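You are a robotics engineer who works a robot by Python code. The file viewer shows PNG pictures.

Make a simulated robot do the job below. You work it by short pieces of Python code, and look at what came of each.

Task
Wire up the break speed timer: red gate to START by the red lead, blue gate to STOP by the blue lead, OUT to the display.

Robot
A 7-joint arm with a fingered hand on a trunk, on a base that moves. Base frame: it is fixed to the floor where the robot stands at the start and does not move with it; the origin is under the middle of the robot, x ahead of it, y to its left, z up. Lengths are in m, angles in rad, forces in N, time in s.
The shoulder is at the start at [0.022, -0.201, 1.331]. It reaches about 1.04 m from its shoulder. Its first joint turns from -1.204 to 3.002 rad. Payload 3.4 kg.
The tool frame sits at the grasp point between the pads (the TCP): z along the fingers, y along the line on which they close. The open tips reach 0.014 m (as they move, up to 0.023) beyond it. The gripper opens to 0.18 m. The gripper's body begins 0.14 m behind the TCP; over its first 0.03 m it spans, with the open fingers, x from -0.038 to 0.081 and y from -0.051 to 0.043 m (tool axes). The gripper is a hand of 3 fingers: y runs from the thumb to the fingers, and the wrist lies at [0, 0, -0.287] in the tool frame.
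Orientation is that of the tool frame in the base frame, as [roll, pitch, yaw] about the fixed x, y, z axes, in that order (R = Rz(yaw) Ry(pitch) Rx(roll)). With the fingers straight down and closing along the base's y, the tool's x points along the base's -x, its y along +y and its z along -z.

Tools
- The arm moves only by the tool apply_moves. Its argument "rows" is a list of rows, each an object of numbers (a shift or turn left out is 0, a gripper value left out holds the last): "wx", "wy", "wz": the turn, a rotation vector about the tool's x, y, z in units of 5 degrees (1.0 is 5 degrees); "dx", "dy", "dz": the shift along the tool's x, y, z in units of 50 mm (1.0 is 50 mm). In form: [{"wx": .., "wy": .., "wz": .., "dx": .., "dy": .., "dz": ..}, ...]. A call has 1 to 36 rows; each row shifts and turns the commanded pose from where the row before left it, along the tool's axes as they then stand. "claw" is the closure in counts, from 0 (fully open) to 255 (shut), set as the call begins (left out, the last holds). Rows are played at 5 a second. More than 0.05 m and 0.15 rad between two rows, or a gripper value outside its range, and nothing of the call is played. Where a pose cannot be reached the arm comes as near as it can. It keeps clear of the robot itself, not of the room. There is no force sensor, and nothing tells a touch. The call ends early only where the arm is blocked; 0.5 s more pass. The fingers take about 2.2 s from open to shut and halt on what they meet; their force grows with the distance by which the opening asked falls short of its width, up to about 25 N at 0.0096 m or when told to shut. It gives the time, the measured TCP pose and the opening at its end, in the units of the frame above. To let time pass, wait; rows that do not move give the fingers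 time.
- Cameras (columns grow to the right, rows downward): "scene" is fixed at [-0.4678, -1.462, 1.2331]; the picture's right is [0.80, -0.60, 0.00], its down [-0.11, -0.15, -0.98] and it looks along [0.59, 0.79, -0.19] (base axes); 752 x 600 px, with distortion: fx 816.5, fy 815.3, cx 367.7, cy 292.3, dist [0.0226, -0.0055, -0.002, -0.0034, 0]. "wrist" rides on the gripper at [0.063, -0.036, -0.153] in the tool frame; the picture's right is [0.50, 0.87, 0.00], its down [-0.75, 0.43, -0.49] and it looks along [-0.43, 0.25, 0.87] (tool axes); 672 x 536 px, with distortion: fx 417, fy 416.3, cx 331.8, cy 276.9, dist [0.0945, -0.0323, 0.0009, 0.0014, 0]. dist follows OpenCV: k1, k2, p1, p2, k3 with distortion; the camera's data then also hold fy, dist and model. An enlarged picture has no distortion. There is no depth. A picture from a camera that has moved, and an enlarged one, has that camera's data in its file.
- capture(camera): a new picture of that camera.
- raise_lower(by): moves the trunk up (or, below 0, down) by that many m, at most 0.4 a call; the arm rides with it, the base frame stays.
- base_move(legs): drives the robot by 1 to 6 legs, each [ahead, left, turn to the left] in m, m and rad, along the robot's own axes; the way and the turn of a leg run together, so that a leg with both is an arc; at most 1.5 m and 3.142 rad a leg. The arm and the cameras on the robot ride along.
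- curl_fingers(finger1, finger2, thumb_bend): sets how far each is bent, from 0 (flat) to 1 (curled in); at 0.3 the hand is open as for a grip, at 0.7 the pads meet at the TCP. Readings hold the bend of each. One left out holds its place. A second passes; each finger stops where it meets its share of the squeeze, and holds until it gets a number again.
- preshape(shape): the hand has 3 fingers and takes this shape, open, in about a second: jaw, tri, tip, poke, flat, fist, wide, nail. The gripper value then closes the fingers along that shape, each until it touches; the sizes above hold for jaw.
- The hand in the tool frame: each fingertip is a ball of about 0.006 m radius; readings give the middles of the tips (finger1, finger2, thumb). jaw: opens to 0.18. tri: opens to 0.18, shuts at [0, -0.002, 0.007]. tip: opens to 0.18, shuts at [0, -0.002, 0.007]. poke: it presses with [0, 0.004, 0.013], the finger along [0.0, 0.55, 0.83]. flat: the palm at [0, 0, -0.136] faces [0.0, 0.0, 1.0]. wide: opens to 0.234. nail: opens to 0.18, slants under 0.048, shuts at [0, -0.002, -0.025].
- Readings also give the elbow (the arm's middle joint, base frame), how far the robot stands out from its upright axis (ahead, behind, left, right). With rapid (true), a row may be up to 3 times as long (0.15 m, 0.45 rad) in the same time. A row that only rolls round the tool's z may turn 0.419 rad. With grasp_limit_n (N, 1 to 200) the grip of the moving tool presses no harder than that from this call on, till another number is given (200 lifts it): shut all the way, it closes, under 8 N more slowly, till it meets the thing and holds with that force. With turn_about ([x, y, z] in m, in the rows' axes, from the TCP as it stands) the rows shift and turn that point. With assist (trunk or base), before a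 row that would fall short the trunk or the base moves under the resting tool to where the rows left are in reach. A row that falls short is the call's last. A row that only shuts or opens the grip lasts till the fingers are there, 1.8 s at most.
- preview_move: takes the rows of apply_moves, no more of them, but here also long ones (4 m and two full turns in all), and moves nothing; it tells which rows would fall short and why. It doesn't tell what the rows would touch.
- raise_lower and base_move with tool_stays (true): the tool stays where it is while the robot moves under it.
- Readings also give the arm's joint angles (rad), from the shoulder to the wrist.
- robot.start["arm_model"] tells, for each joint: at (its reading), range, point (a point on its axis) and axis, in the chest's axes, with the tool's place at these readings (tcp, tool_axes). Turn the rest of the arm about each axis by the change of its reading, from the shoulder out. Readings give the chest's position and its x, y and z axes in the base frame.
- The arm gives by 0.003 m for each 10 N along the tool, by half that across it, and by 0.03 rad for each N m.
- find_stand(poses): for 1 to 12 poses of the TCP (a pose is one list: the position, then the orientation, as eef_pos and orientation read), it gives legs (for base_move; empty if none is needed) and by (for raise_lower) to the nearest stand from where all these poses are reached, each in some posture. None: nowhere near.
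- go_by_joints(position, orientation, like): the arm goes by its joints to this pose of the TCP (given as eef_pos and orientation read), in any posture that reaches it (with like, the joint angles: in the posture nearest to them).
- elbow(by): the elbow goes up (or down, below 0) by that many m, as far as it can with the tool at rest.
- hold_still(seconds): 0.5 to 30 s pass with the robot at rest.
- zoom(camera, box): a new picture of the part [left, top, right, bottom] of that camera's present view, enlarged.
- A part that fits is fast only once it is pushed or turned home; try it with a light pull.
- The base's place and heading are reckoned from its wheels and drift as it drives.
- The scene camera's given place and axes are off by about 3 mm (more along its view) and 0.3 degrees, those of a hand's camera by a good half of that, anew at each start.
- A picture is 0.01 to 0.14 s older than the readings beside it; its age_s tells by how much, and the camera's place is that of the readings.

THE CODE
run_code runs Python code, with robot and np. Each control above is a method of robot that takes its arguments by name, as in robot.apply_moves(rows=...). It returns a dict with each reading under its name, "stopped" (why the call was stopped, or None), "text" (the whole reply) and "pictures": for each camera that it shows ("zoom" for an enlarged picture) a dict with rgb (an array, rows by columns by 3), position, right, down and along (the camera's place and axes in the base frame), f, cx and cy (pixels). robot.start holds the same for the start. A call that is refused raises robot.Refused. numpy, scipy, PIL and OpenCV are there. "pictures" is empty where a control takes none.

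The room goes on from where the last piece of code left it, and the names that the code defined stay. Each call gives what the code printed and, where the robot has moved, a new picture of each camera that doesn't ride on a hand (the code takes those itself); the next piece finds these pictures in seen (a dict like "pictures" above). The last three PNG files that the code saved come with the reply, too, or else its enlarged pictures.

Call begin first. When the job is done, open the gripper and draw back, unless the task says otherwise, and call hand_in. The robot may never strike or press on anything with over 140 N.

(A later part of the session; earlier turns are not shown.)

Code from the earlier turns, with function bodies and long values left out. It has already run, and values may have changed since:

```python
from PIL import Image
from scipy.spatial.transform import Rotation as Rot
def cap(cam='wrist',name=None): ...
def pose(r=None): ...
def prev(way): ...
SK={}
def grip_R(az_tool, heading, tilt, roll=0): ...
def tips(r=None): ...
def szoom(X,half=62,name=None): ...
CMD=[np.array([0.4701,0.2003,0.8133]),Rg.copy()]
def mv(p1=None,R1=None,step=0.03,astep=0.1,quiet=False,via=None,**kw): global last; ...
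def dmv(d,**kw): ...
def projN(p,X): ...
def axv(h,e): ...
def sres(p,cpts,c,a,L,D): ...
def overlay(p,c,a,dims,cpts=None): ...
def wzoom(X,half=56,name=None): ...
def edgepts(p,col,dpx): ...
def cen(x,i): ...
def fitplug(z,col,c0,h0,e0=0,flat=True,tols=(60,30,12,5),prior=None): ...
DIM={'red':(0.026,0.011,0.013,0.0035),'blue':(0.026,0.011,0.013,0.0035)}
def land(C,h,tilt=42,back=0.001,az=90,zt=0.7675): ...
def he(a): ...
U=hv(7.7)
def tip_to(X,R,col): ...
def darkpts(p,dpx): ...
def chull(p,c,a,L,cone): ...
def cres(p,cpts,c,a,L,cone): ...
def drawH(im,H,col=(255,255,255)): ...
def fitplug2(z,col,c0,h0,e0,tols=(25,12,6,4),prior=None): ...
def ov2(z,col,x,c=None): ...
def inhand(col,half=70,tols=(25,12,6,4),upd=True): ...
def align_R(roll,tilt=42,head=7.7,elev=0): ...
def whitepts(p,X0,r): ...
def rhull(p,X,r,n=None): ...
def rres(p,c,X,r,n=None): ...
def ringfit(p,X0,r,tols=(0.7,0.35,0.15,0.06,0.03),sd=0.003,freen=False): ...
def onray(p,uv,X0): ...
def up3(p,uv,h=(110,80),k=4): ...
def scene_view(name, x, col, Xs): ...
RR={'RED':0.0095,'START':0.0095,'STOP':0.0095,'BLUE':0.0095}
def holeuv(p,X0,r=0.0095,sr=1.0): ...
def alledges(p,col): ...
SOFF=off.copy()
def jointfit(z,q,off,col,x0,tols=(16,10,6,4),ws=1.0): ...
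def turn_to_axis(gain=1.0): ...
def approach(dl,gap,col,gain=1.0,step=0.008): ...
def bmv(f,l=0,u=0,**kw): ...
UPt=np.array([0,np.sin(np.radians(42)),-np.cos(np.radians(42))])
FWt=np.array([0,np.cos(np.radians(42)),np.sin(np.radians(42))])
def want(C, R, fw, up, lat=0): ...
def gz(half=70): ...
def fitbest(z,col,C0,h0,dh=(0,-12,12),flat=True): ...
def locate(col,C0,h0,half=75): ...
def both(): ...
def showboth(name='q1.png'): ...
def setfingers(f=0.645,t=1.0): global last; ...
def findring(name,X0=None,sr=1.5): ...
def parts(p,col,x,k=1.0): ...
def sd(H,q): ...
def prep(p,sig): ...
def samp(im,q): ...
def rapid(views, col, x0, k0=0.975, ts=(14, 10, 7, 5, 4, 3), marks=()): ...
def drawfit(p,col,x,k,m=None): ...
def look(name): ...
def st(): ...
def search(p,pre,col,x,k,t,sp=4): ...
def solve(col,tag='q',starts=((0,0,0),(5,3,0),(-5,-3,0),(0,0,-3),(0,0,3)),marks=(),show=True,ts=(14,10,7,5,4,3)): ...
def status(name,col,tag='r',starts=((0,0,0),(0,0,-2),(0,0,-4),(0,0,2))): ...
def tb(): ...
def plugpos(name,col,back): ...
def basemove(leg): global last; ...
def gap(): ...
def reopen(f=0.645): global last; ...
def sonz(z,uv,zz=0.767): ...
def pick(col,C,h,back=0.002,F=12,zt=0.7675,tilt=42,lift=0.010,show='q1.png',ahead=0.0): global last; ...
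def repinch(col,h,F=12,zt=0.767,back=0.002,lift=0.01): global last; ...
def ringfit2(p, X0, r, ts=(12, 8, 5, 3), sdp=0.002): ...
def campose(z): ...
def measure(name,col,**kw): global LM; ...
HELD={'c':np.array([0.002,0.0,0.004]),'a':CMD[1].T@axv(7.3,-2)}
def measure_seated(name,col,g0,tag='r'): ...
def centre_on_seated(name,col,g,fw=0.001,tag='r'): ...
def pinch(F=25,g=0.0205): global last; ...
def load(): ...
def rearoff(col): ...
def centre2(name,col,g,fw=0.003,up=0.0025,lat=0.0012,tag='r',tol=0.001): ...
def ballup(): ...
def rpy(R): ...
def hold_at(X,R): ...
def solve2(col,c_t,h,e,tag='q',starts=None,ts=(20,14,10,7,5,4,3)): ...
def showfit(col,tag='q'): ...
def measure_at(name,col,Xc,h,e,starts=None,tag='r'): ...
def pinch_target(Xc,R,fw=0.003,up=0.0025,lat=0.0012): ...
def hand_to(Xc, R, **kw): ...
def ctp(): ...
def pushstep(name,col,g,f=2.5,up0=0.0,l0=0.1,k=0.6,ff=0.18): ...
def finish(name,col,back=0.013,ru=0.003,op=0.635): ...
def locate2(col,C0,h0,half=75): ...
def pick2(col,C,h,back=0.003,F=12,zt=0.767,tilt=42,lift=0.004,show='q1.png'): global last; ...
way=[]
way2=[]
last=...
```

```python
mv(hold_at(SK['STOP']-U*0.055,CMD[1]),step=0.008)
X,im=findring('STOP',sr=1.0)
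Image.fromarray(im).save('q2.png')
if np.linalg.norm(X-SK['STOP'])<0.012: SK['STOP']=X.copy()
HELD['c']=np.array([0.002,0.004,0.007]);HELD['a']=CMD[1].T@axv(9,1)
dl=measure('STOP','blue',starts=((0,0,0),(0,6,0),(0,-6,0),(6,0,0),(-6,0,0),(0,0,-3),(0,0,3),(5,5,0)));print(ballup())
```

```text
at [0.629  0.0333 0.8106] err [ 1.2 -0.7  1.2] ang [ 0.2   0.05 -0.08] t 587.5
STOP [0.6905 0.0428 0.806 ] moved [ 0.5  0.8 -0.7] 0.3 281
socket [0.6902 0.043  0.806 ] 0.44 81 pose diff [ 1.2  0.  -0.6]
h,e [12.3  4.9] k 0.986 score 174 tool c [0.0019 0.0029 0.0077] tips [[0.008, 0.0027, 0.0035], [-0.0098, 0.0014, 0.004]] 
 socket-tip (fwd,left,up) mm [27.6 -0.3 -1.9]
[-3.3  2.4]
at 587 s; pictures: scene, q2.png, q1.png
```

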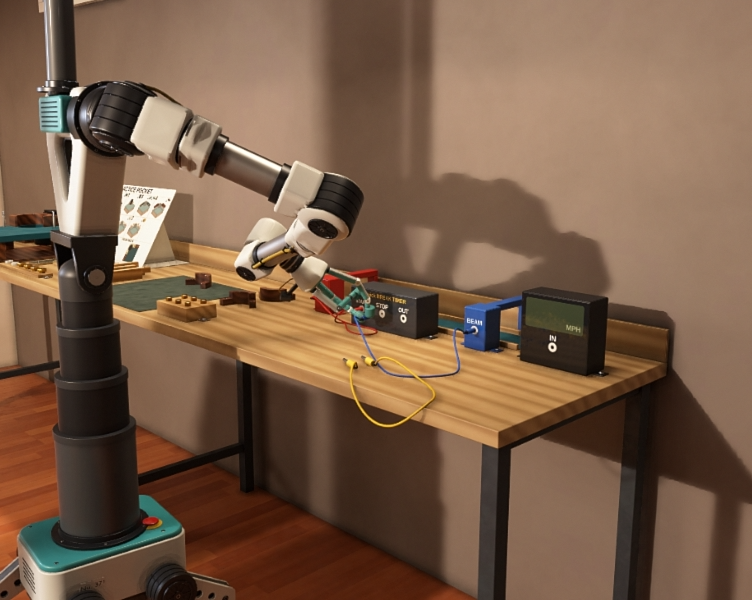

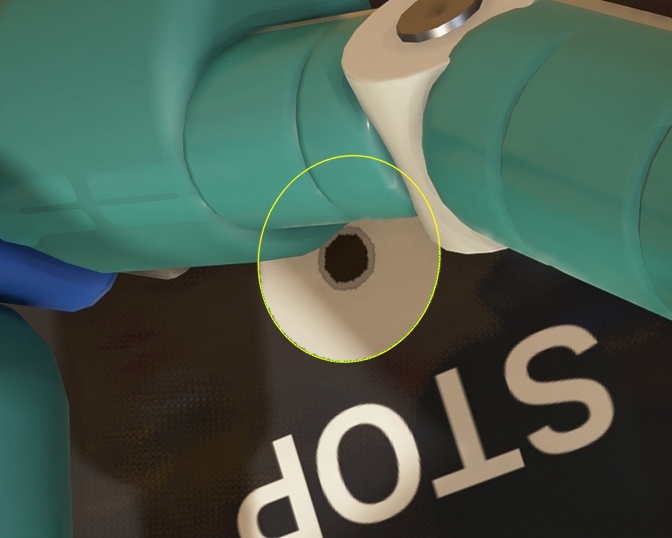

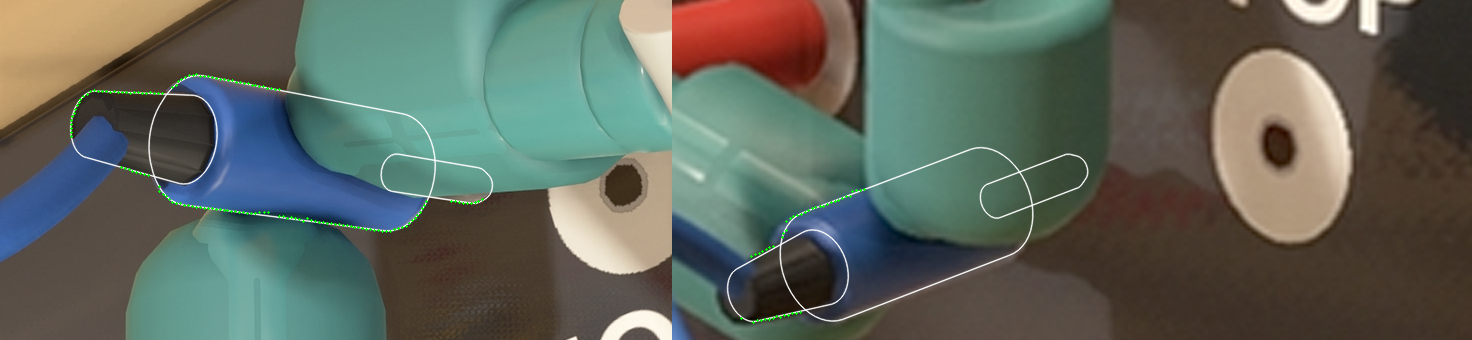

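```python
approach(dl,0.012,'blue')
dl=measure('STOP','blue')
approach(dl,0.004,'blue')
dl=measure('STOP','blue');print(last['joint angles'])
if abs(dl[1])<0.003 and abs(dl[2])<0.003:
    approach(dl*np.array([1,0.85,0.85]),0.0012,'blue',gain=0.0)
    dl=measure('STOP','blue');st();print(ballup())
```

```text
at [0.6447 0.0378 0.81  ] err [ 1.4 -0.7 -0.3] ang [ 0.07 -0.13 -0.06] t 588.6
socket [0.691  0.0436 0.8063] 0.43 94 pose diff [2.3 1.  0.8]
h,e [8.  0.5] k 0.989 score 185 tool c [0.0017 0.003  0.0083] tips [[0.008, 0.0027, 0.0035], [-0.0098, 0.0014, 0.004]] 
 socket-tip (fwd,left,up) mm [11.  -0.1  0.4]
at [0.6527 0.0379 0.811 ] err [ 2.4 -1.7 -0.1] ang [ 0.34  0.26 -0.36] t 589.3
socket [0.6911 0.0435 0.8069] 0.38 80 pose diff [0.8 2.2 1.6]
h,e [ 7.2 -0.2] k 0.994 score 194 tool c [0.0015 0.003  0.0086] tips [[0.008, 0.0027, 0.0035], [-0.0098, 0.0014, 0.004]] 
 socket-tip (fwd,left,up) mm [ 4.3  0.2 -0.2]
[1.194, 0.555, -1.878, 1.943, 0.346, -1.656, 1.36]
at [0.6552 0.0395 0.8113] err [ 1.9 -0.6  0.4] ang [ 0.28  0.26 -0.48] t 590.2
socket [0.6905 0.0426 0.8065] 0.4 74 pose diff [1.4 0.3 0.9]
h,e [ 7.2 -0.2] k 0.988 score 197 tool c [0.0017 0.0029 0.0081] tips [[0.008, 0.0027, 0.0035], [-0.0098, 0.0014, 0.004]] 
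 socket-tip (fwd,left,up) mm [ 1.  -0.4 -0.5]
   tips [[0.008, 0.0027, 0.0035], [-0.0098, 0.0014, 0.004]] [0.7, 0.69, 1.0]
[-3.5  2.7]
at 590 s; pictures: scene, q1.png
```

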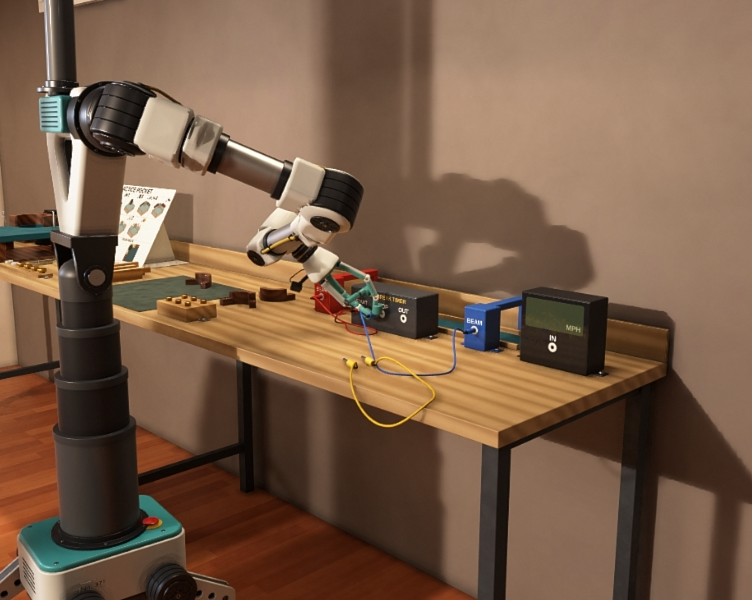

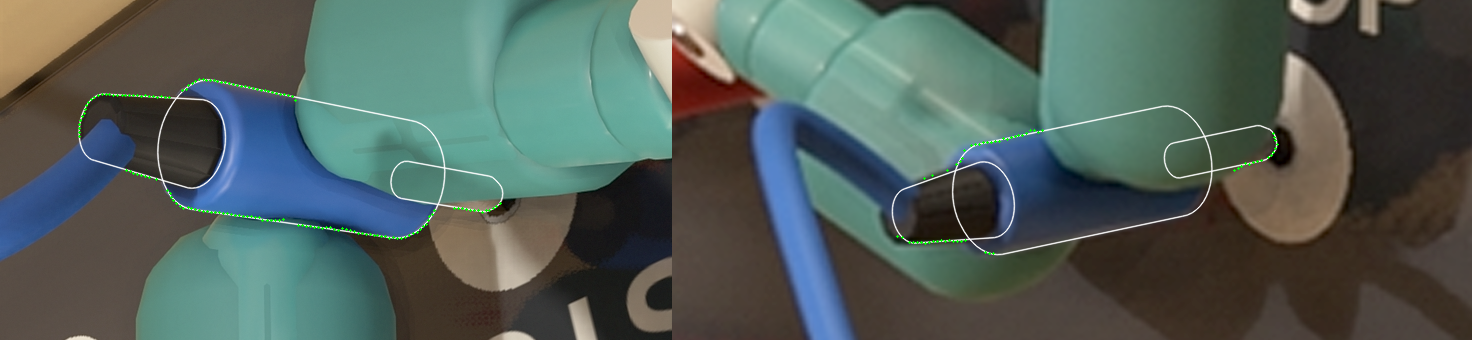

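```python
RU=CMD[1]@UPt;RU=RU-(RU@U)*U
bmv(3.8,-0.4,-0.6,step=0.002)
g=status('STOP','blue');st();print(rearoff('blue'),load(),ballup(),gap())
for i in range(3):
    if g[0]>12.3 or ballup()[1]>3.6 or gap()<0.017 or g[0]<6.5: break
    bmv(1.8,np.clip(g[1]-0.1,-1,1),np.clip(g[2]-0.3,-1,0.3),step=0.002)
    g=status('STOP','blue');st();print(rearoff('blue'),load(),ballup(),gap())
```

```text
at [0.6593 0.0391 0.8108] err [ 2.1 -1.1  0.5] ang [ 0.28  0.26 -0.48] t 591.5
socket [0.6903 0.0427 0.8057] 0.35 69 pose diff [ 1.1  0.5 -0.2]
h,e [8.7 0.9] k 0.985 score 171 tool c [0.0019 0.0024 0.0076] tips [[0.008, 0.0027, 0.0035], [-0.0098, 0.0014, 0.004]] 
 socket-tip (fwd,left,up) mm [-2.2 -0.5 -0.2]
   gap to face 10.8 mm; centre offset left 0.0 up 0.2
   tips [[0.008, 0.0027, 0.0035], [-0.0098, 0.0014, 0.004]] [0.7, 0.69, 1.0]
[10.8255  0.4397  0.5873] (np.float64(-2.0), np.float64(-3.1)) [-2.8  2.6] 0.01785441121963981
at [0.6598 0.0391 0.8113] err [ 0.9 -1.3  1.1] ang [ 0.28  0.26 -0.36] t 592.0
socket [0.6904 0.0428 0.8058] 0.37 67 pose diff [ 1.2  0.6 -0.2]
h,e [8.9 0.1] k 0.988 score 168 tool c [0.0017 0.0022 0.0079] tips [[0.008, 0.0027, 0.0035], [-0.0098, 0.0014, 0.004]] 
 socket-tip (fwd,left,up) mm [-2.7 -0.1 -0. ]
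   gap to face 10.3 mm; centre offset left 0.5 up 0.0
   tips [[0.008, 0.0027, 0.0035], [-0.0098, 0.0014, 0.004]] [0.7, 0.69, 1.0]
[10.245   0.9612  0.0778] (np.float64(-0.7), np.float64(-1.9)) [-2.9  3. ] 0.01785441121963981
at [0.6587 0.0402 0.8095] err [-2.  -0.8 -0.4] ang [ 0.31 -0.09  0.07] t 592.6
socket [0.69   0.0425 0.8055] 0.4 67 pose diff [ 1.  -0.3  1.7]
h,e [9.  0.1] k 0.994 score 177 tool c [0.0015 0.0022 0.0086] tips [[0.008, 0.0027, 0.0035], [-0.0098, 0.0014, 0.004]] 
 socket-tip (fwd,left,up) mm [-2.3 -0.3 -0.1]
   gap to face 10.7 mm; centre offset left 0.2 up -0.0
   tips [[0.008, 0.0027, 0.0035], [-0.0098, 0.0014, 0.004]] [0.7, 0.69, 1.0]
[10.6705  0.7653  0.0106] (np.float64(2.1), np.float64(1.1)) [-3.3  3.5] 0.01785441121963981
at [0.6613 0.0392 0.8105] err [-1.1 -2.2  0.9] ang [ 0.26 -0.14 -0.02] t 593.5
socket [0.6908 0.0439 0.8059] 0.39 66 pose diff [0.3 2.4 0.7]
h,e [9.4 1.8] k 0.998 score 181 tool c [0.0014 0.0014 0.0088] tips [[0.008, 0.0013, 0.0046], [-0.0089, 0.0007, 0.0039]] 
 socket-tip (fwd,left,up) mm [-2.9 -0.3  0. ]
   gap to face 10.0 mm; centre offset left 0.5 up 0.8
   tips [[0.008, 0.0013, 0.0046], [-0.0089, 0.0007, 0.0039]] [0.7, 0.7, 1.0]
[10.0081  1.1399  1.579 ] (np.float64(1.4), np.float64(0.8)) [-3.3  3.1] 0.016925129246183022
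at 593 s; pictures: scene, r1.png
```

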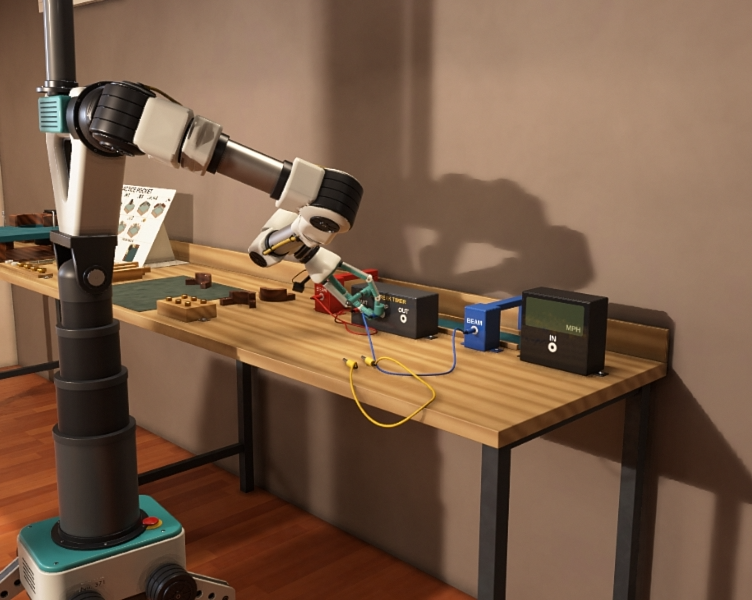

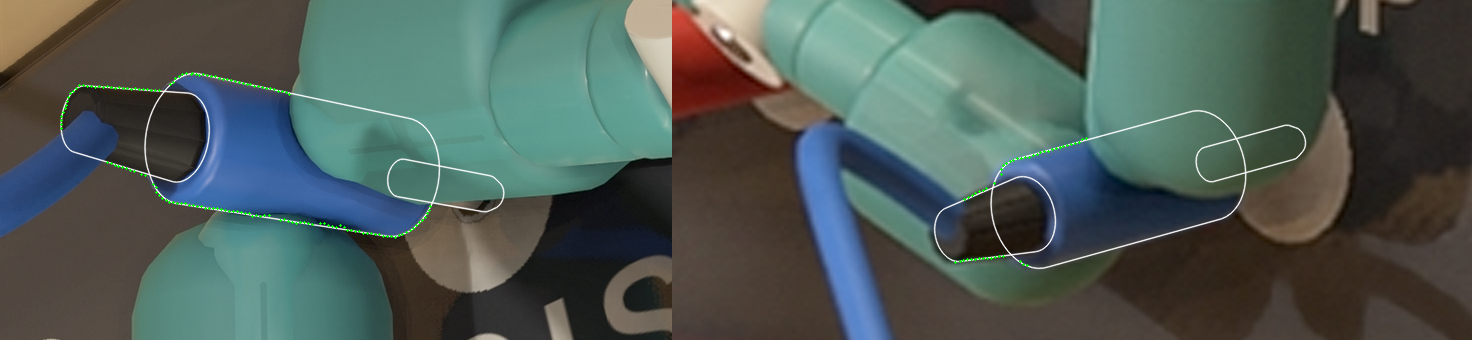

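```python
bmv(1.8,0.6,0.7,step=0.002)
g=status('STOP','blue');st();print(rearoff('blue'),load(),ballup(),gap())
if gap()>0.0165 and ballup()[1]<3.9:
    bmv(1.8,np.clip(g[1]-0.1,-1,1),np.clip(g[2]-0.1,-1,0.6),step=0.002)
    g=status('STOP','blue');st();print(rearoff('blue'),load(),ballup(),gap())
```

```text
at [0.6609 0.0396 0.8108] err [-3.2 -2.6  0.5] ang [ 0.53 -0.52  0.15] t 594.3
socket [0.6909 0.0433 0.8063] 0.36 66 pose diff [1.  1.5 1.1]
h,e [8.5 1.1] k 0.994 score 170 tool c [0.0014 0.0016 0.0089] tips [[0.008, 0.0013, 0.0046], [-0.0089, 0.0007, 0.0039]] 
 socket-tip (fwd,left,up) mm [-3.5 -0.1 -0.1]
   gap to face 9.5 mm; centre offset left 0.2 up 0.4
   tips [[0.008, 0.0013, 0.0046], [-0.0089, 0.0007, 0.0039]] [0.7, 0.7, 1.0]
[9.4776 0.5697 0.9028] (np.float64(3.6), np.float64(2.4)) [-3.6  3. ] 0.016925129246183022
at [0.6609 0.0411 0.811 ] err [-5.  -1.5  0.4] ang [ 0.72 -0.7   0.21] t 594.8
socket [0.6904 0.0435 0.8047] 0.42 65 pose diff [ 0.8  0.1 -0.6]
h,e [7.5 0.3] k 0.986 score 166 tool c [0.0017 0.0013 0.0081] tips [[0.008, 0.0013, 0.0046], [-0.0089, 0.0007, 0.0039]] 
 socket-tip (fwd,left,up) mm [-3.1 -0.   0. ]
   gap to face 9.9 mm; centre offset left -0.1 up 0.1
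   tips [[0.008, 0.0013, 0.0046], [-0.0089, 0.0007, 0.0039]] [0.7, 0.7, 1.0]
[ 9.9121 -0.1839  0.231 ] (np.float64(5.2), np.float64(4.4)) [-2.8  2.6] 0.016925129246183022
at 595 s; pictures: scene, r1.png
```

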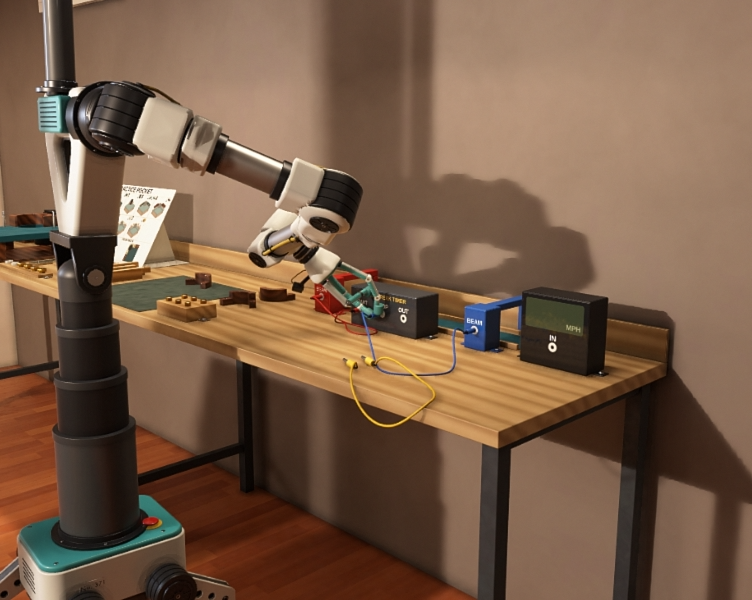

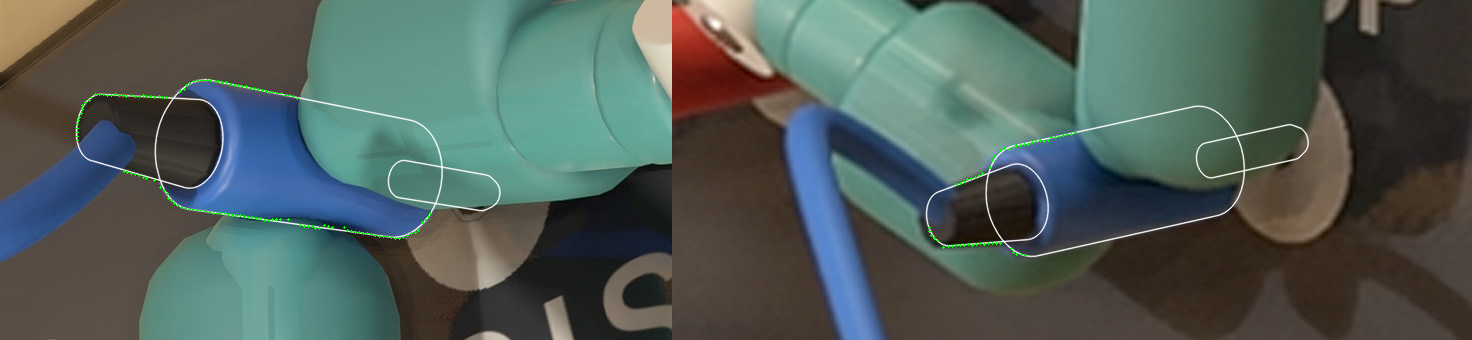

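```python
print(tips(), 'thumb ahead of face mm',((tips()[2]-SK['STOP'])@U)*1000)
s=szoom(tips()[2]+SOFF,40,'q2.png')
dmv(-U*0.0045,step=0.002)
g=status('STOP','blue');st();print(rearoff('blue'),load(),ballup(),gap())
```

```text
[[0.6641 0.047  0.8045]
 [0.6647 0.0323 0.813 ]
 [0.6782 0.0732 0.8643]] thumb ahead of face mm -8.130914716031397
at [0.6589 0.042  0.8099] err [-2.6 -0.  -0.7] ang [ 0.42 -0.53  0.04] t 595.9
socket [0.6904 0.0426 0.8065] 0.41 68 pose diff [ 0.5 -1.1  2.3]
h,e [7.1 1.1] k 0.999 score 172 tool c [0.0015 0.0021 0.0093] tips [[0.0074, 0.0012, 0.0042], [-0.0095, 0.0022, 0.0036]] 
 socket-tip (fwd,left,up) mm [-2.1 -0.3  0. ]
   gap to face 10.9 mm; centre offset left -0.5 up 0.6
   tips [[0.0074, 0.0012, 0.0042], [-0.0095, 0.0022, 0.0036]] [0.7, 0.7, 0.99]
[10.8776 -0.7492  1.0167] (np.float64(2.5), np.float64(2.2)) [-3.8  3.7] 0.016940188900953848
at 596 s; pictures: scene, q2.png, r1.png
```

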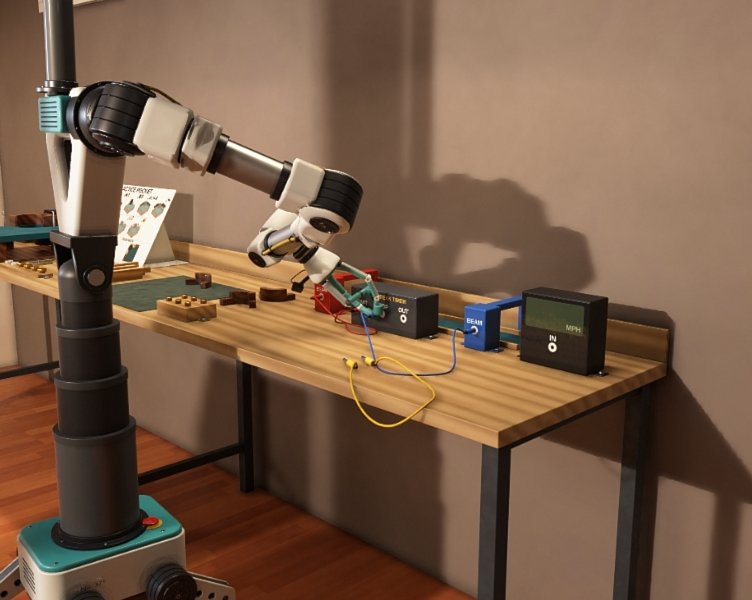

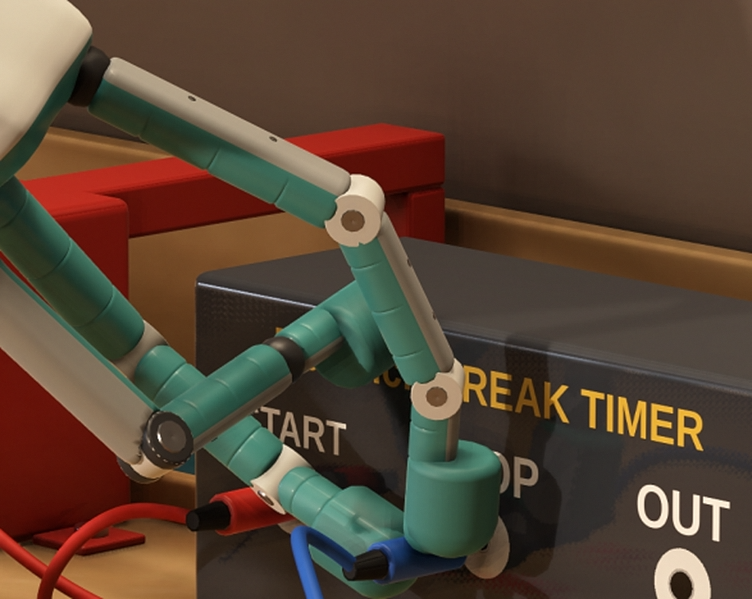

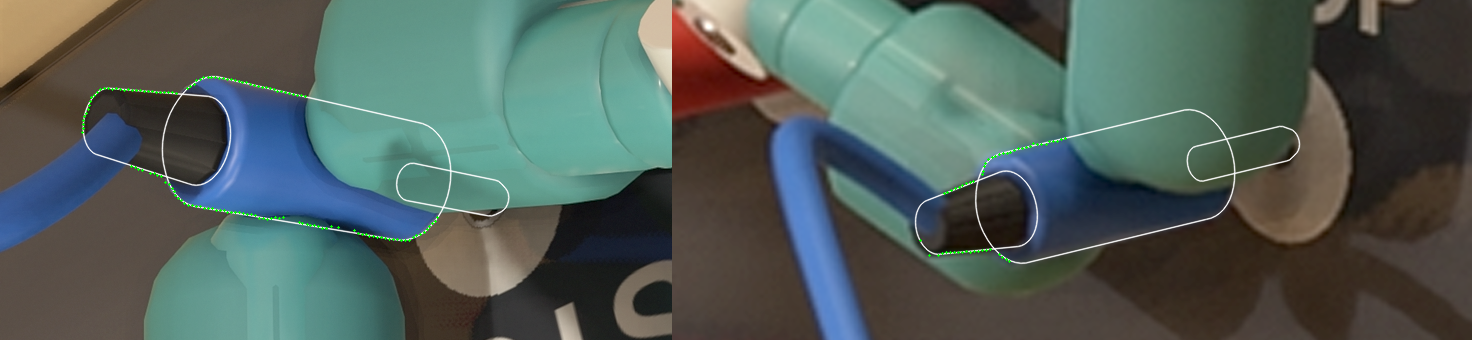

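```python
def roll_about_plug(deg,fwd=0.0,extra=np.zeros(3)):
    Rm=Rot.from_rotvec(U*np.radians(deg)).as_matrix();arm=CMD[1]@HELD['c']
    mv(CMD[0]+arm-Rm@arm+U*fwd+extra,Rm@CMD[1],step=0.002,astep=0.03)
roll_about_plug(17,-0.001)
g=status('STOP','blue');st();print(rearoff('blue'),load(),ballup(),gap(),tips()[2])
```

```text
at [0.6616 0.0387 0.811 ] err [ 0.9 -1.3  0.1] ang [ 0.19  0.2  -0.24] t 598.6
socket [0.6906 0.0421 0.8071] 0.14 67 pose diff [ 1.  -0.   2.1]
h,e [7.7 2.8] k 1.003 score 160 tool c [0.0016 0.0006 0.0093] tips [[0.0079, 0.0013, 0.004], [-0.0093, 0.0008, 0.004]] 
 socket-tip (fwd,left,up) mm [-3.5 -0.2  0.1]
   gap to face 9.5 mm; centre offset left -0.2 up 1.3
   tips [[0.0079, 0.0013, 0.004], [-0.0093, 0.0008, 0.004]] [0.7, 0.7, 1.0]
[ 9.423  -0.1677  2.4696] (np.float64(-0.7), np.float64(-1.7)) [-3.2  4.2] 0.017207265907168402 [0.6829 0.055  0.8717]
at 599 s; pictures: scene, r1.png
```

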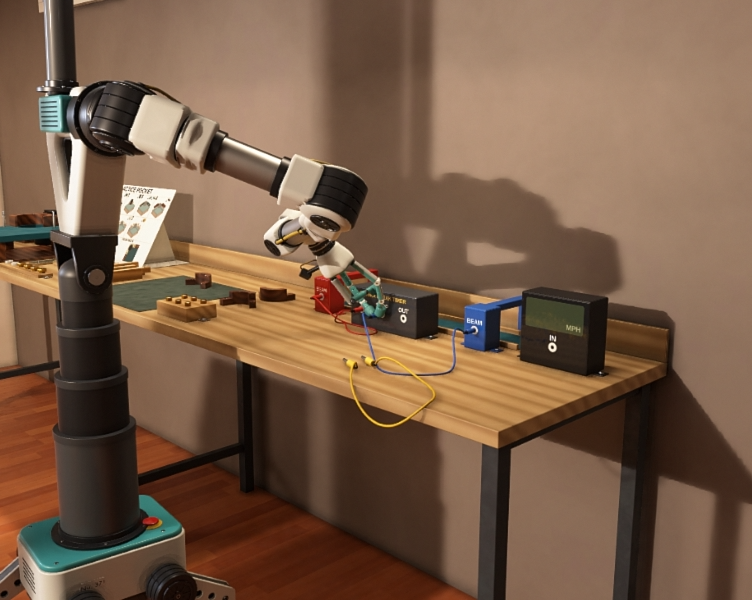

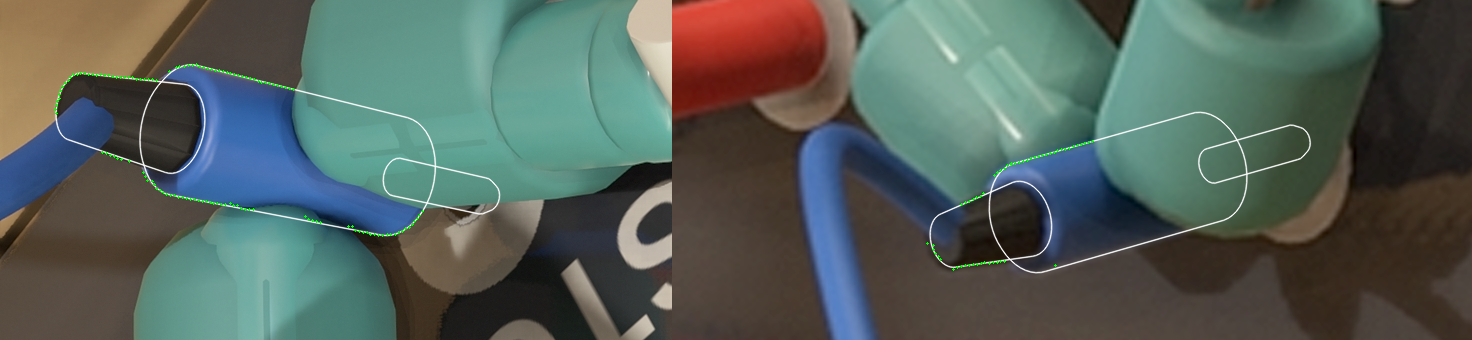

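```python
last=robot.curl_fingers(finger1=0.675,finger2=0.675);st()
last=robot.apply_moves(rows=[{}],grasp_limit_n=25)
last=robot.curl_fingers(finger1=0.64,finger2=0.64);st()
print(measure_at('STOP','blue',SK['STOP']+U*0.003-axv(9,5)*0.026,9,5));ctp()
```

```text
tips [[0.0107, 0.0057, 0.0062], [-0.0111, 0.0063, 0.0068]] [0.67, 0.67, 1.0]
   tips [[0.0172, 0.0108, 0.0071], [-0.0171, 0.0104, 0.008]] [0.64, 0.64, 1.0]
socket [0.6891 0.0428 0.808 ] 0.41 91 pose diff [ 1.  -0.   2.1]
h,e [7.7 3.9] k 1.021 score 207 tool c [0.0007 0.0005 0.0118] tips [[0.0172, 0.0108, 0.0071], [-0.0171, 0.0104, 0.008]] 
 socket-tip (fwd,left,up) mm [-6.5  2.3  2.5]
   gap to face 6.5 mm; centre offset left 2.3 up 4.3
(np.float64(6.45401351851034), np.float64(2.2814649959868687), np.float64(4.295825452440005))
lat 0.7 fw -1.2 up -7.6
at 601 s; pictures: scene, r1.png
```

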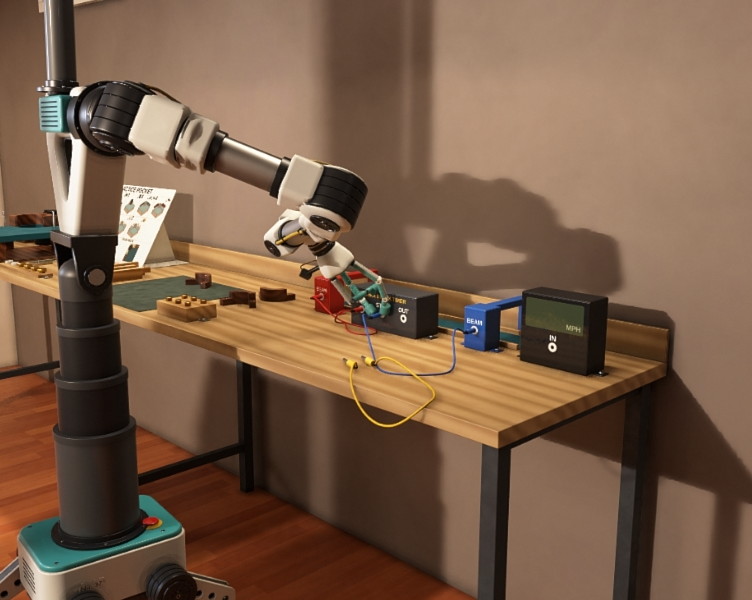

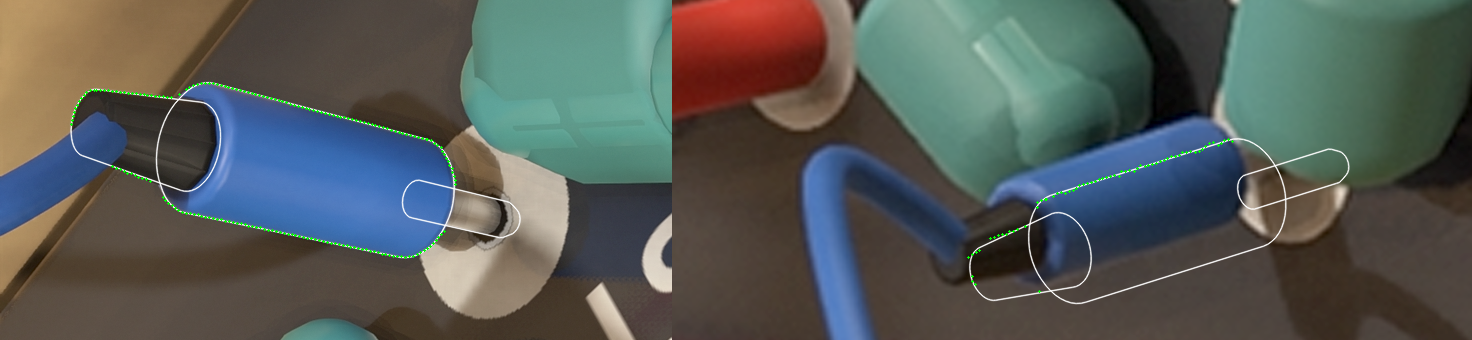

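```python
def settilt(t):
    global FWt,UPt
    a=np.radians(t);FWt=np.array([0,np.cos(a),np.sin(a)]);UPt=np.array([0,np.sin(a),-np.cos(a)])
def ringnow(name):
    zr=wzoom(SK[name],60)
    try:
        X_,i2,r,n=ringfit2(zr,SK[name],RR[name],ts=(30,16,8,5,3),sdp=0.0003)
        if n>30 and r<0.7 and np.linalg.norm(X_-SK[name])<0.004: return X_
    except Exception: pass
    return SK[name].copy()
def measure_hang(name,col,depth,h,e,starts=None):
    L,D,PL,PD=DIM[col]
    return measure_at(name,col,ringnow(name)-axv(h,e)*(L/2+PL-depth/1000),h,e,starts=starts or [(0,0,0),(1.5,1.5,0),(-1.5,-1.5,0),(0,0,1.5),(0,0,-1.5)])
print(measure_hang('STOP','blue',3.3,8,4));ctp()
settilt(56)
Rn=grip_R(90,8,56,-30);RU=Rn@UPt
Xc=LM['x'][:3].copy()
prev([(pinch_target(Xc,Rn,up=-0.004),Rn),(pinch_target(Xc,Rn,up=0.002)+U*0.025,Rn)])
```

```text
socket [0.689  0.0429 0.808 ] 0.43 92 pose diff [ 1.  -0.   2.1]
h,e [8.3 4.7] k 0.993 score 264 tool c [ 0.0022 -0.0003  0.008 ] tips [[0.0172, 0.0108, 0.0071], [-0.0171, 0.0104, 0.008]] 
 socket-tip (fwd,left,up) mm [-3.7 -0.1 -0.1]
   gap to face 9.2 mm; centre offset left 0.2 up 2.0
(np.float64(9.248529172246407), np.float64(0.17831773991731809), np.float64(2.004715529630774))
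lat 2.2 fw -4.4 up -5.3
every row is in reach
fingertips at the last pose, as now bent (base frame): [[0.689, 0.057, 0.799], [0.693, 0.028, 0.816], [0.674, 0.072, 0.861]]
at 601 s; pictures: scene, r1.png
```

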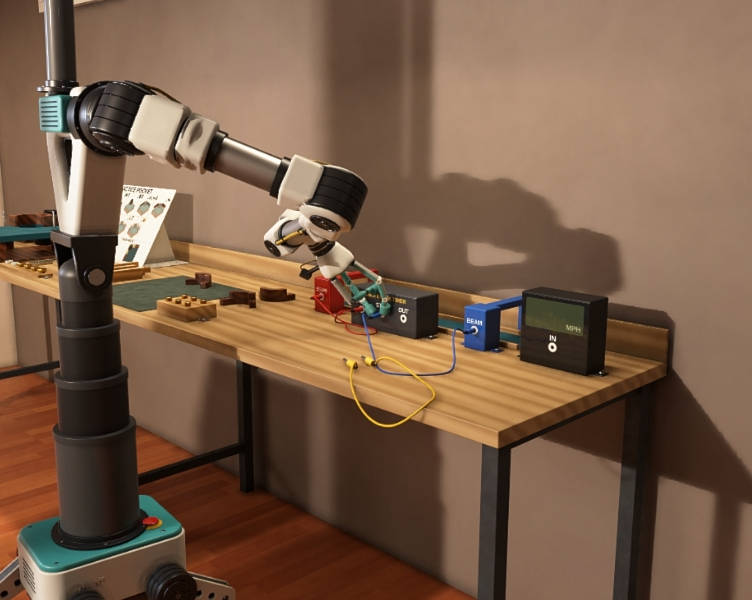

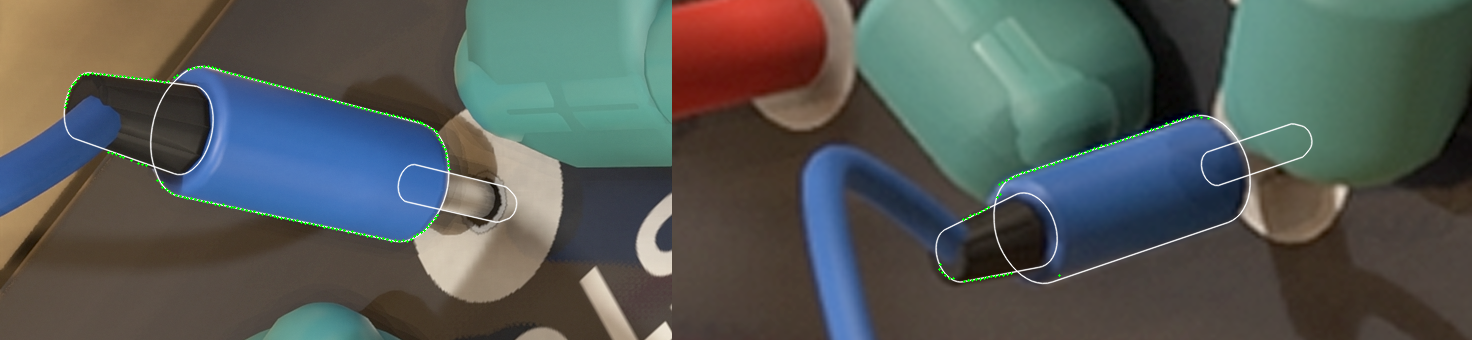

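```python
settilt(48)
Rn=grip_R(90,8,52,-22);RU=grip_R(90,7.7,48,-22)@UPt
hand_to(LM['x'][:3],Rn,up=-0.003)
print(measure_hang('STOP','blue',3.5,8.3,4.7));ctp()
hand_to(LM['x'][:3],Rn,up=0.0015)
print(measure_hang('STOP','blue',3.5,8.3,4.7));ctp();print(tips()[2],last['joint angles'])
```

```text
at [0.6535 0.0378 0.8056] err [ 1.1 -1.2 -0.6] ang [0.24 0.3  0.16] t 603.0
socket [0.6888 0.0435 0.806 ] 0.44 93 pose diff [1.5 1.2 0.3]
h,e [7.9 4.5] k 0.989 score 202 tool c [0.0003 0.0057 0.0104] tips [[0.0172, 0.0108, 0.0071], [-0.0171, 0.0104, 0.008]] 
 socket-tip (fwd,left,up) mm [-3.6  0.1 -0.1]
   gap to face 9.3 mm; centre offset left 0.2 up 2.0
(np.float64(9.33503012648114), np.float64(0.231057418486819), np.float64(2.0086255030571376))
lat 0.3 fw 2.1 up -2.9
at [0.6519 0.0361 0.8027] err [-0.2 -0.3  0.3] ang [0.24 0.3  0.16] t 604.0
socket [0.6883 0.0443 0.8073] 0.45 86 pose diff [1.9 0.8 1.2]
h,e [8.2 4.5] k 0.991 score 206 tool c [0.0017 0.0098 0.0088] tips [[0.0172, 0.0108, 0.0071], [-0.0171, 0.0104, 0.008]] 
 socket-tip (fwd,left,up) mm [-3.7 -0.  -0.1]
   gap to face 9.2 mm; centre offset left 0.2 up 2.0
(np.float64(9.214039081023522), np.float64(0.2116870621452631), np.float64(2.002445327463076))
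lat 1.7 fw 3.5 up 1.2
[0.6522 0.061  0.8642] [1.058, 0.733, -1.913, 1.976, -0.127, -1.375, 1.482]
at 604 s; pictures: scene, r1.png
```

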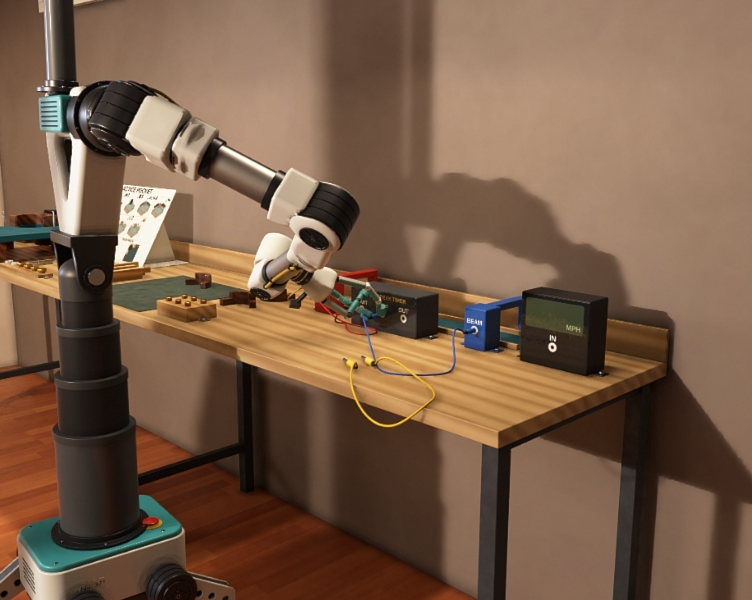

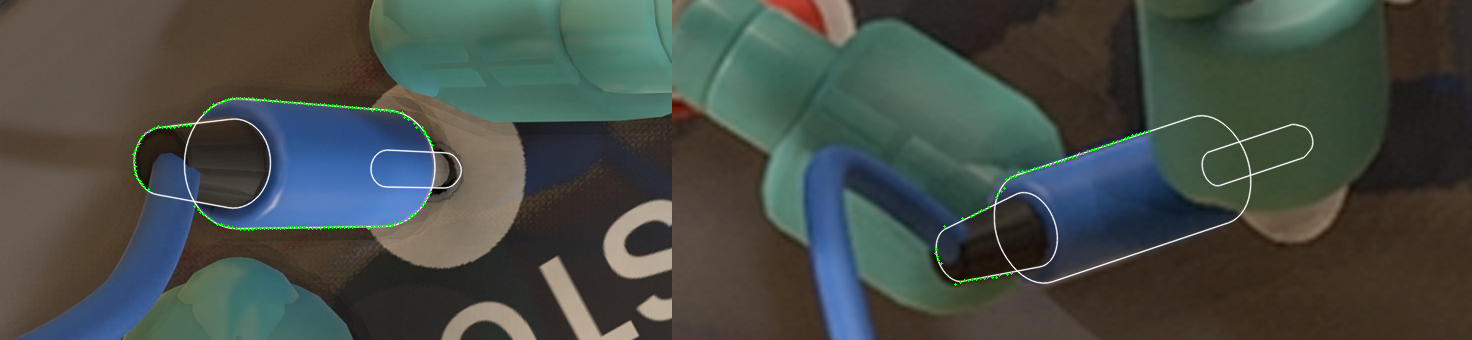

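```python
dmv(-RU*0.0008+CMD[1][:,0]*0.0004,step=0.002)
print(measure_hang('STOP','blue',3.5,8.3,4.7));ctp()
pinch(25)
p,R=campose(cap());f=np.array(last['fingertips'])[:2].mean(0)
Xc=p+R@(f+FWt*0.0045+UPt*0.001+[0.002,0,0])
print(measure_at('STOP','blue',Xc,8.5,4,starts=[(a,b,c) for a in (-2,2) for b in (-3,3) for c in (-2,2)]));print(ballup(),rearoff('blue'))
```

```text
at [0.6519 0.0359 0.8025] err [-0.2 -0.6  1. ] ang [0.24 0.3  0.16] t 604.3
socket [0.6884 0.0443 0.8074] 0.42 86 pose diff [1.9 0.7 1.2]
h,e [8.2 4.6] k 0.991 score 207 tool c [0.0019 0.0101 0.0087] tips [[0.0172, 0.0108, 0.0071], [-0.0171, 0.0104, 0.008]] 
 socket-tip (fwd,left,up) mm [-3.7 -0.  -0.1]
   gap to face 9.2 mm; centre offset left 0.2 up 2.0
(np.float64(9.194721505493828), np.float64(0.22622543479278104), np.float64(1.997996967458282))
lat 1.9 fw 3.7 up 1.5
   tips [[0.0085, -0.0005, 0.0044], [-0.0093, 0.0004, 0.0045]] [0.7, 0.7, 1.0]
gap 0.017823018823981532
socket [0.6904 0.0431 0.8069] 0.38 82 pose diff [ 2.  -0.4  1.9]
h,e [9.5 2.6] k 0.992 score 148 tool c [0.0017 0.0035 0.0064] tips [[0.0085, -0.0005, 0.0044], [-0.0093, 0.0004, 0.0045]] 
 socket-tip (fwd,left,up) mm [2.3 0.4 5. ]
   gap to face 15.3 mm; centre offset left 1.2 up 6.2
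(np.float64(15.29813877729098), np.float64(1.1910537977960247), np.float64(6.181577590823162))
[-3.8 -1.4] [15.2624  1.9192  7.2476]
at 606 s; pictures: scene, r1.png
```

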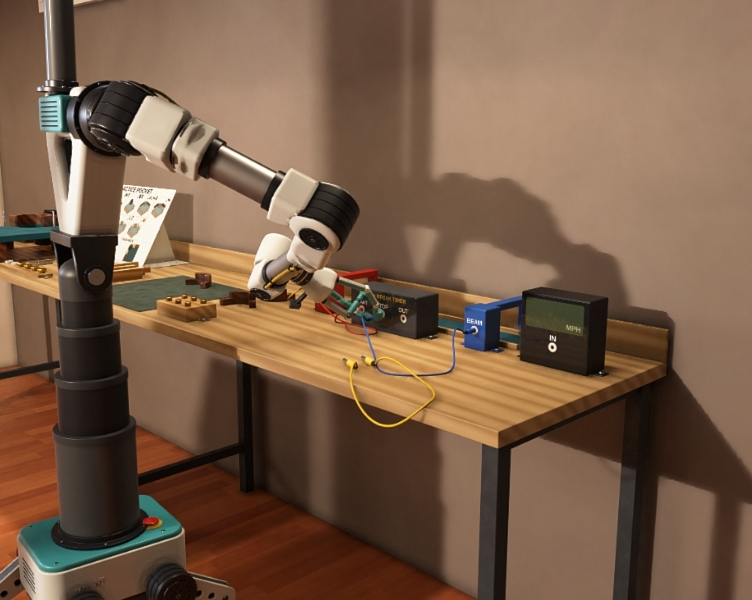

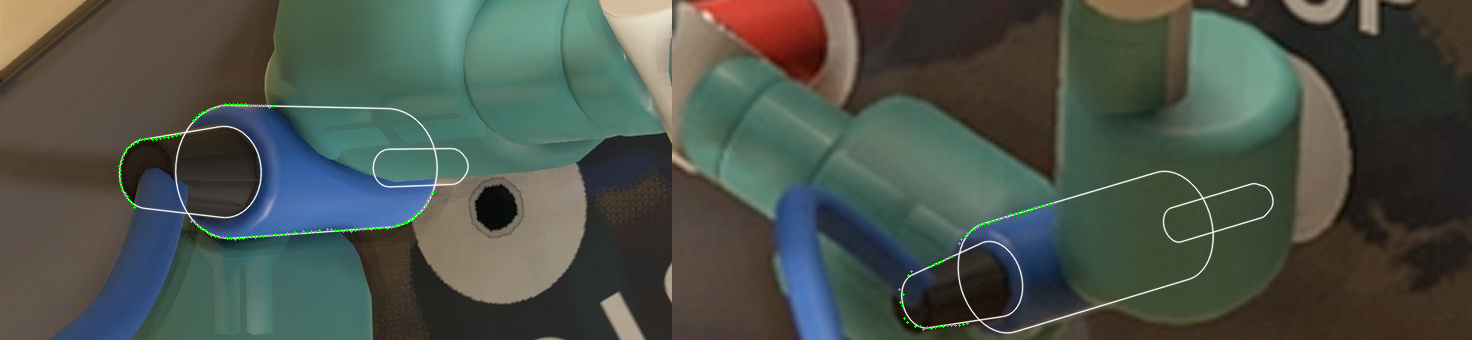

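```python
approach(LM['dl'],0.004,'blue')
dl=measure('STOP','blue');print(ballup())
approach(dl*np.array([1,0.85,0.85]),0.0012,'blue',gain=0.5)
dl=measure('STOP','blue');print(ballup())
```

```text
at [0.6502 0.0372 0.8075] err [-0.  -0.5 -0.6] ang [ 0.1   0.16 -0.17] t 606.8
socket [0.6906 0.0429 0.8067] 0.38 62 pose diff [2.3 0.5 1.6]
h,e [8.4 0.8] k 0.992 score 155 tool c [0.0014 0.0039 0.0068] tips [[0.0085, -0.0005, 0.0044], [-0.0098, 0.0009, 0.0044]] 
 socket-tip (fwd,left,up) mm [ 4.7 -1.  -0.8]
[-4.3 -1.1]
at [0.6549 0.0361 0.8077] err [ 1.1 -1.4  0.1] ang [ 0.2  -0.17 -0.09] t 607.5
socket [0.6906 0.0432 0.806 ] 0.4 60 pose diff [1.6 1.4 0.5]
h,e [8.3 0.8] k 0.988 score 159 tool c [0.0016 0.0038 0.0063] tips [[0.0085, -0.0005, 0.0044], [-0.0098, 0.0009, 0.0044]] 
 socket-tip (fwd,left,up) mm [ 1.3 -0.2 -0.7]
[-3.8 -1.4]
at 607 s; pictures: scene, q1.png
```

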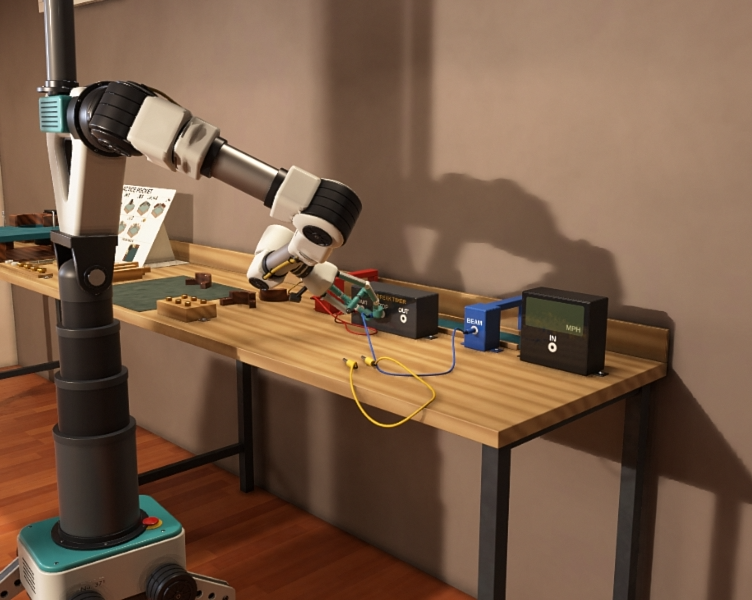

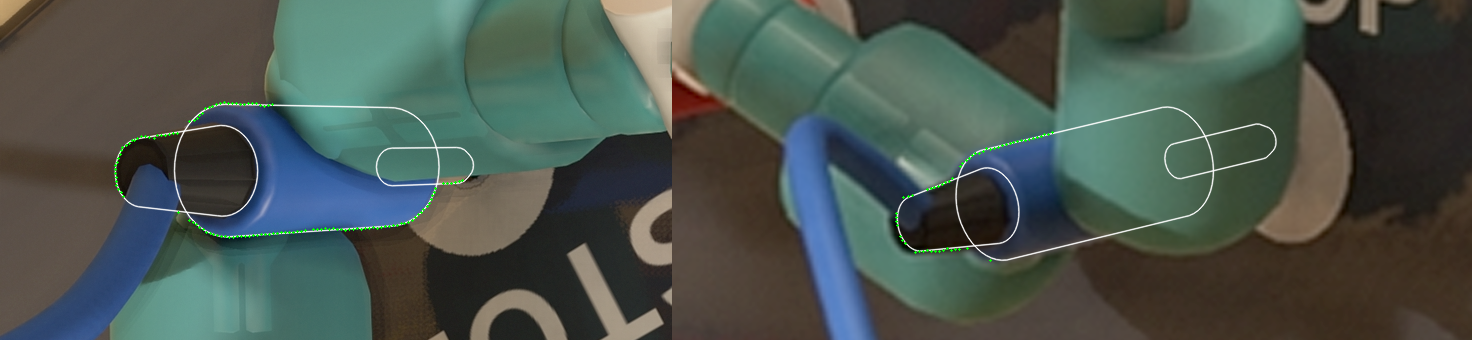

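```python
RU=CMD[1]@UPt;RU=RU-(RU@U)*U
bmv(4.0,-0.2,-0.6,step=0.002)
g=status('STOP','blue');st();g=rearoff('blue');print(g,load(),ballup(),gap())
if g[0]<12 and max(abs(g[1]),abs(g[2]))<2.5:
    for i in range(4):
        g=pushstep('STOP','blue',g,ff=0.12)
        if gap()<0.0160 or g[0]<1.0 or max(abs(g[1]),abs(g[2]))>3:break
```

```text
at [0.6586 0.0369 0.8066] err [ 0.8 -0.9 -0.4] ang [ 0.19 -0.12 -0.22] t 608.3
socket [0.6904 0.0425 0.806 ] 0.08 54 pose diff [1.5 0.1 0.5]
h,e [8.7 1.6] k 0.99 score 163 tool c [0.0018 0.0036 0.0058] tips [[0.0082, -0.001, 0.0039], [-0.0101, 0.0004, 0.0049]] 
 socket-tip (fwd,left,up) mm [-2.  -0.2 -0.1]
   gap to face 11.0 mm; centre offset left 0.2 up 0.6
   tips [[0.0082, -0.001, 0.0039], [-0.0101, 0.0004, 0.0049]] [0.7, 0.7, 1.0]
[10.9574  0.6575  1.2751] (np.float64(-0.7), np.float64(-2.2)) [-3.6 -2. ] 0.018380696395947572
socket [0.6906 0.0431 0.8065] 0.43 48 pose diff [1.4 0.8 1.4]
h,e [8.5 0.1] k 0.992 score 165 tool c [0.0012 0.0031 0.0064] tips [[0.0081, -0.0012, 0.0034], [-0.01, -0.0007, 0.0038]] 
 socket-tip (fwd,left,up) mm [-3.6 -0.2 -0.1]
   gap to face 9.4 mm; centre offset left 0.1 up -0.0
   REAR [9.4 0.4 0. ] LOAD (np.float64(0.1), np.float64(-1.4)) grip 18.1 balls [-4.8 -1.1]
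socket [0.6901 0.0429 0.8048] 0.41 49 pose diff [1.1 0.4 0.2]
h,e [8.9 0.1] k 0.993 score 169 tool c [0.0013 0.0025 0.0056] tips [[0.0083, -0.0021, 0.0029], [-0.01, -0.0007, 0.0038]] 
 socket-tip (fwd,left,up) mm [-4.1 -0.3 -0.1]
   gap to face 8.9 mm; centre offset left 0.3 up -0.0
   REAR [8.9 0.7 0. ] LOAD (np.float64(1.2), np.float64(0.0)) grip 18.4 balls [-4.3 -1.4]
socket [0.6906 0.0429 0.8066] 0.25 52 pose diff [1.8 1.  1.2]
h,e [ 8.3 -2.1] k 0.99 score 158 tool c [0.0013 0.0021 0.0056] tips [[0.0083, -0.0021, 0.0029], [-0.01, -0.0007, 0.0038]] 
 socket-tip (fwd,left,up) mm [-7.  -0.3 -0. ]
   gap to face 6.0 mm; centre offset left 0.0 up -1.0
   REAR [ 6.   0.3 -1.9] LOAD (np.float64(0.8), np.float64(-1.1)) grip 18.4 balls [-4.  -1.1]
socket [0.6903 0.043  0.8054] 0.43 51 pose diff [ 2.2 -0.2 -0.8]
h,e [7.7 1. ] k 0.991 score 165 tool c [0.0016 0.001  0.0037] tips [[0.0083, -0.0021, 0.0029], [-0.0098, -0.0019, 0.0033]] 
 socket-tip (fwd,left,up) mm [-7.5 -0.3 -0.1]
   gap to face 5.5 mm; centre offset left -0.4 up 0.3
   REAR [ 5.5 -0.4  0.7] LOAD (np.float64(1.1), np.float64(-1.0)) grip 18.1 balls [-2.4 -1.8]
at 611 s; pictures: scene, r1.png
```

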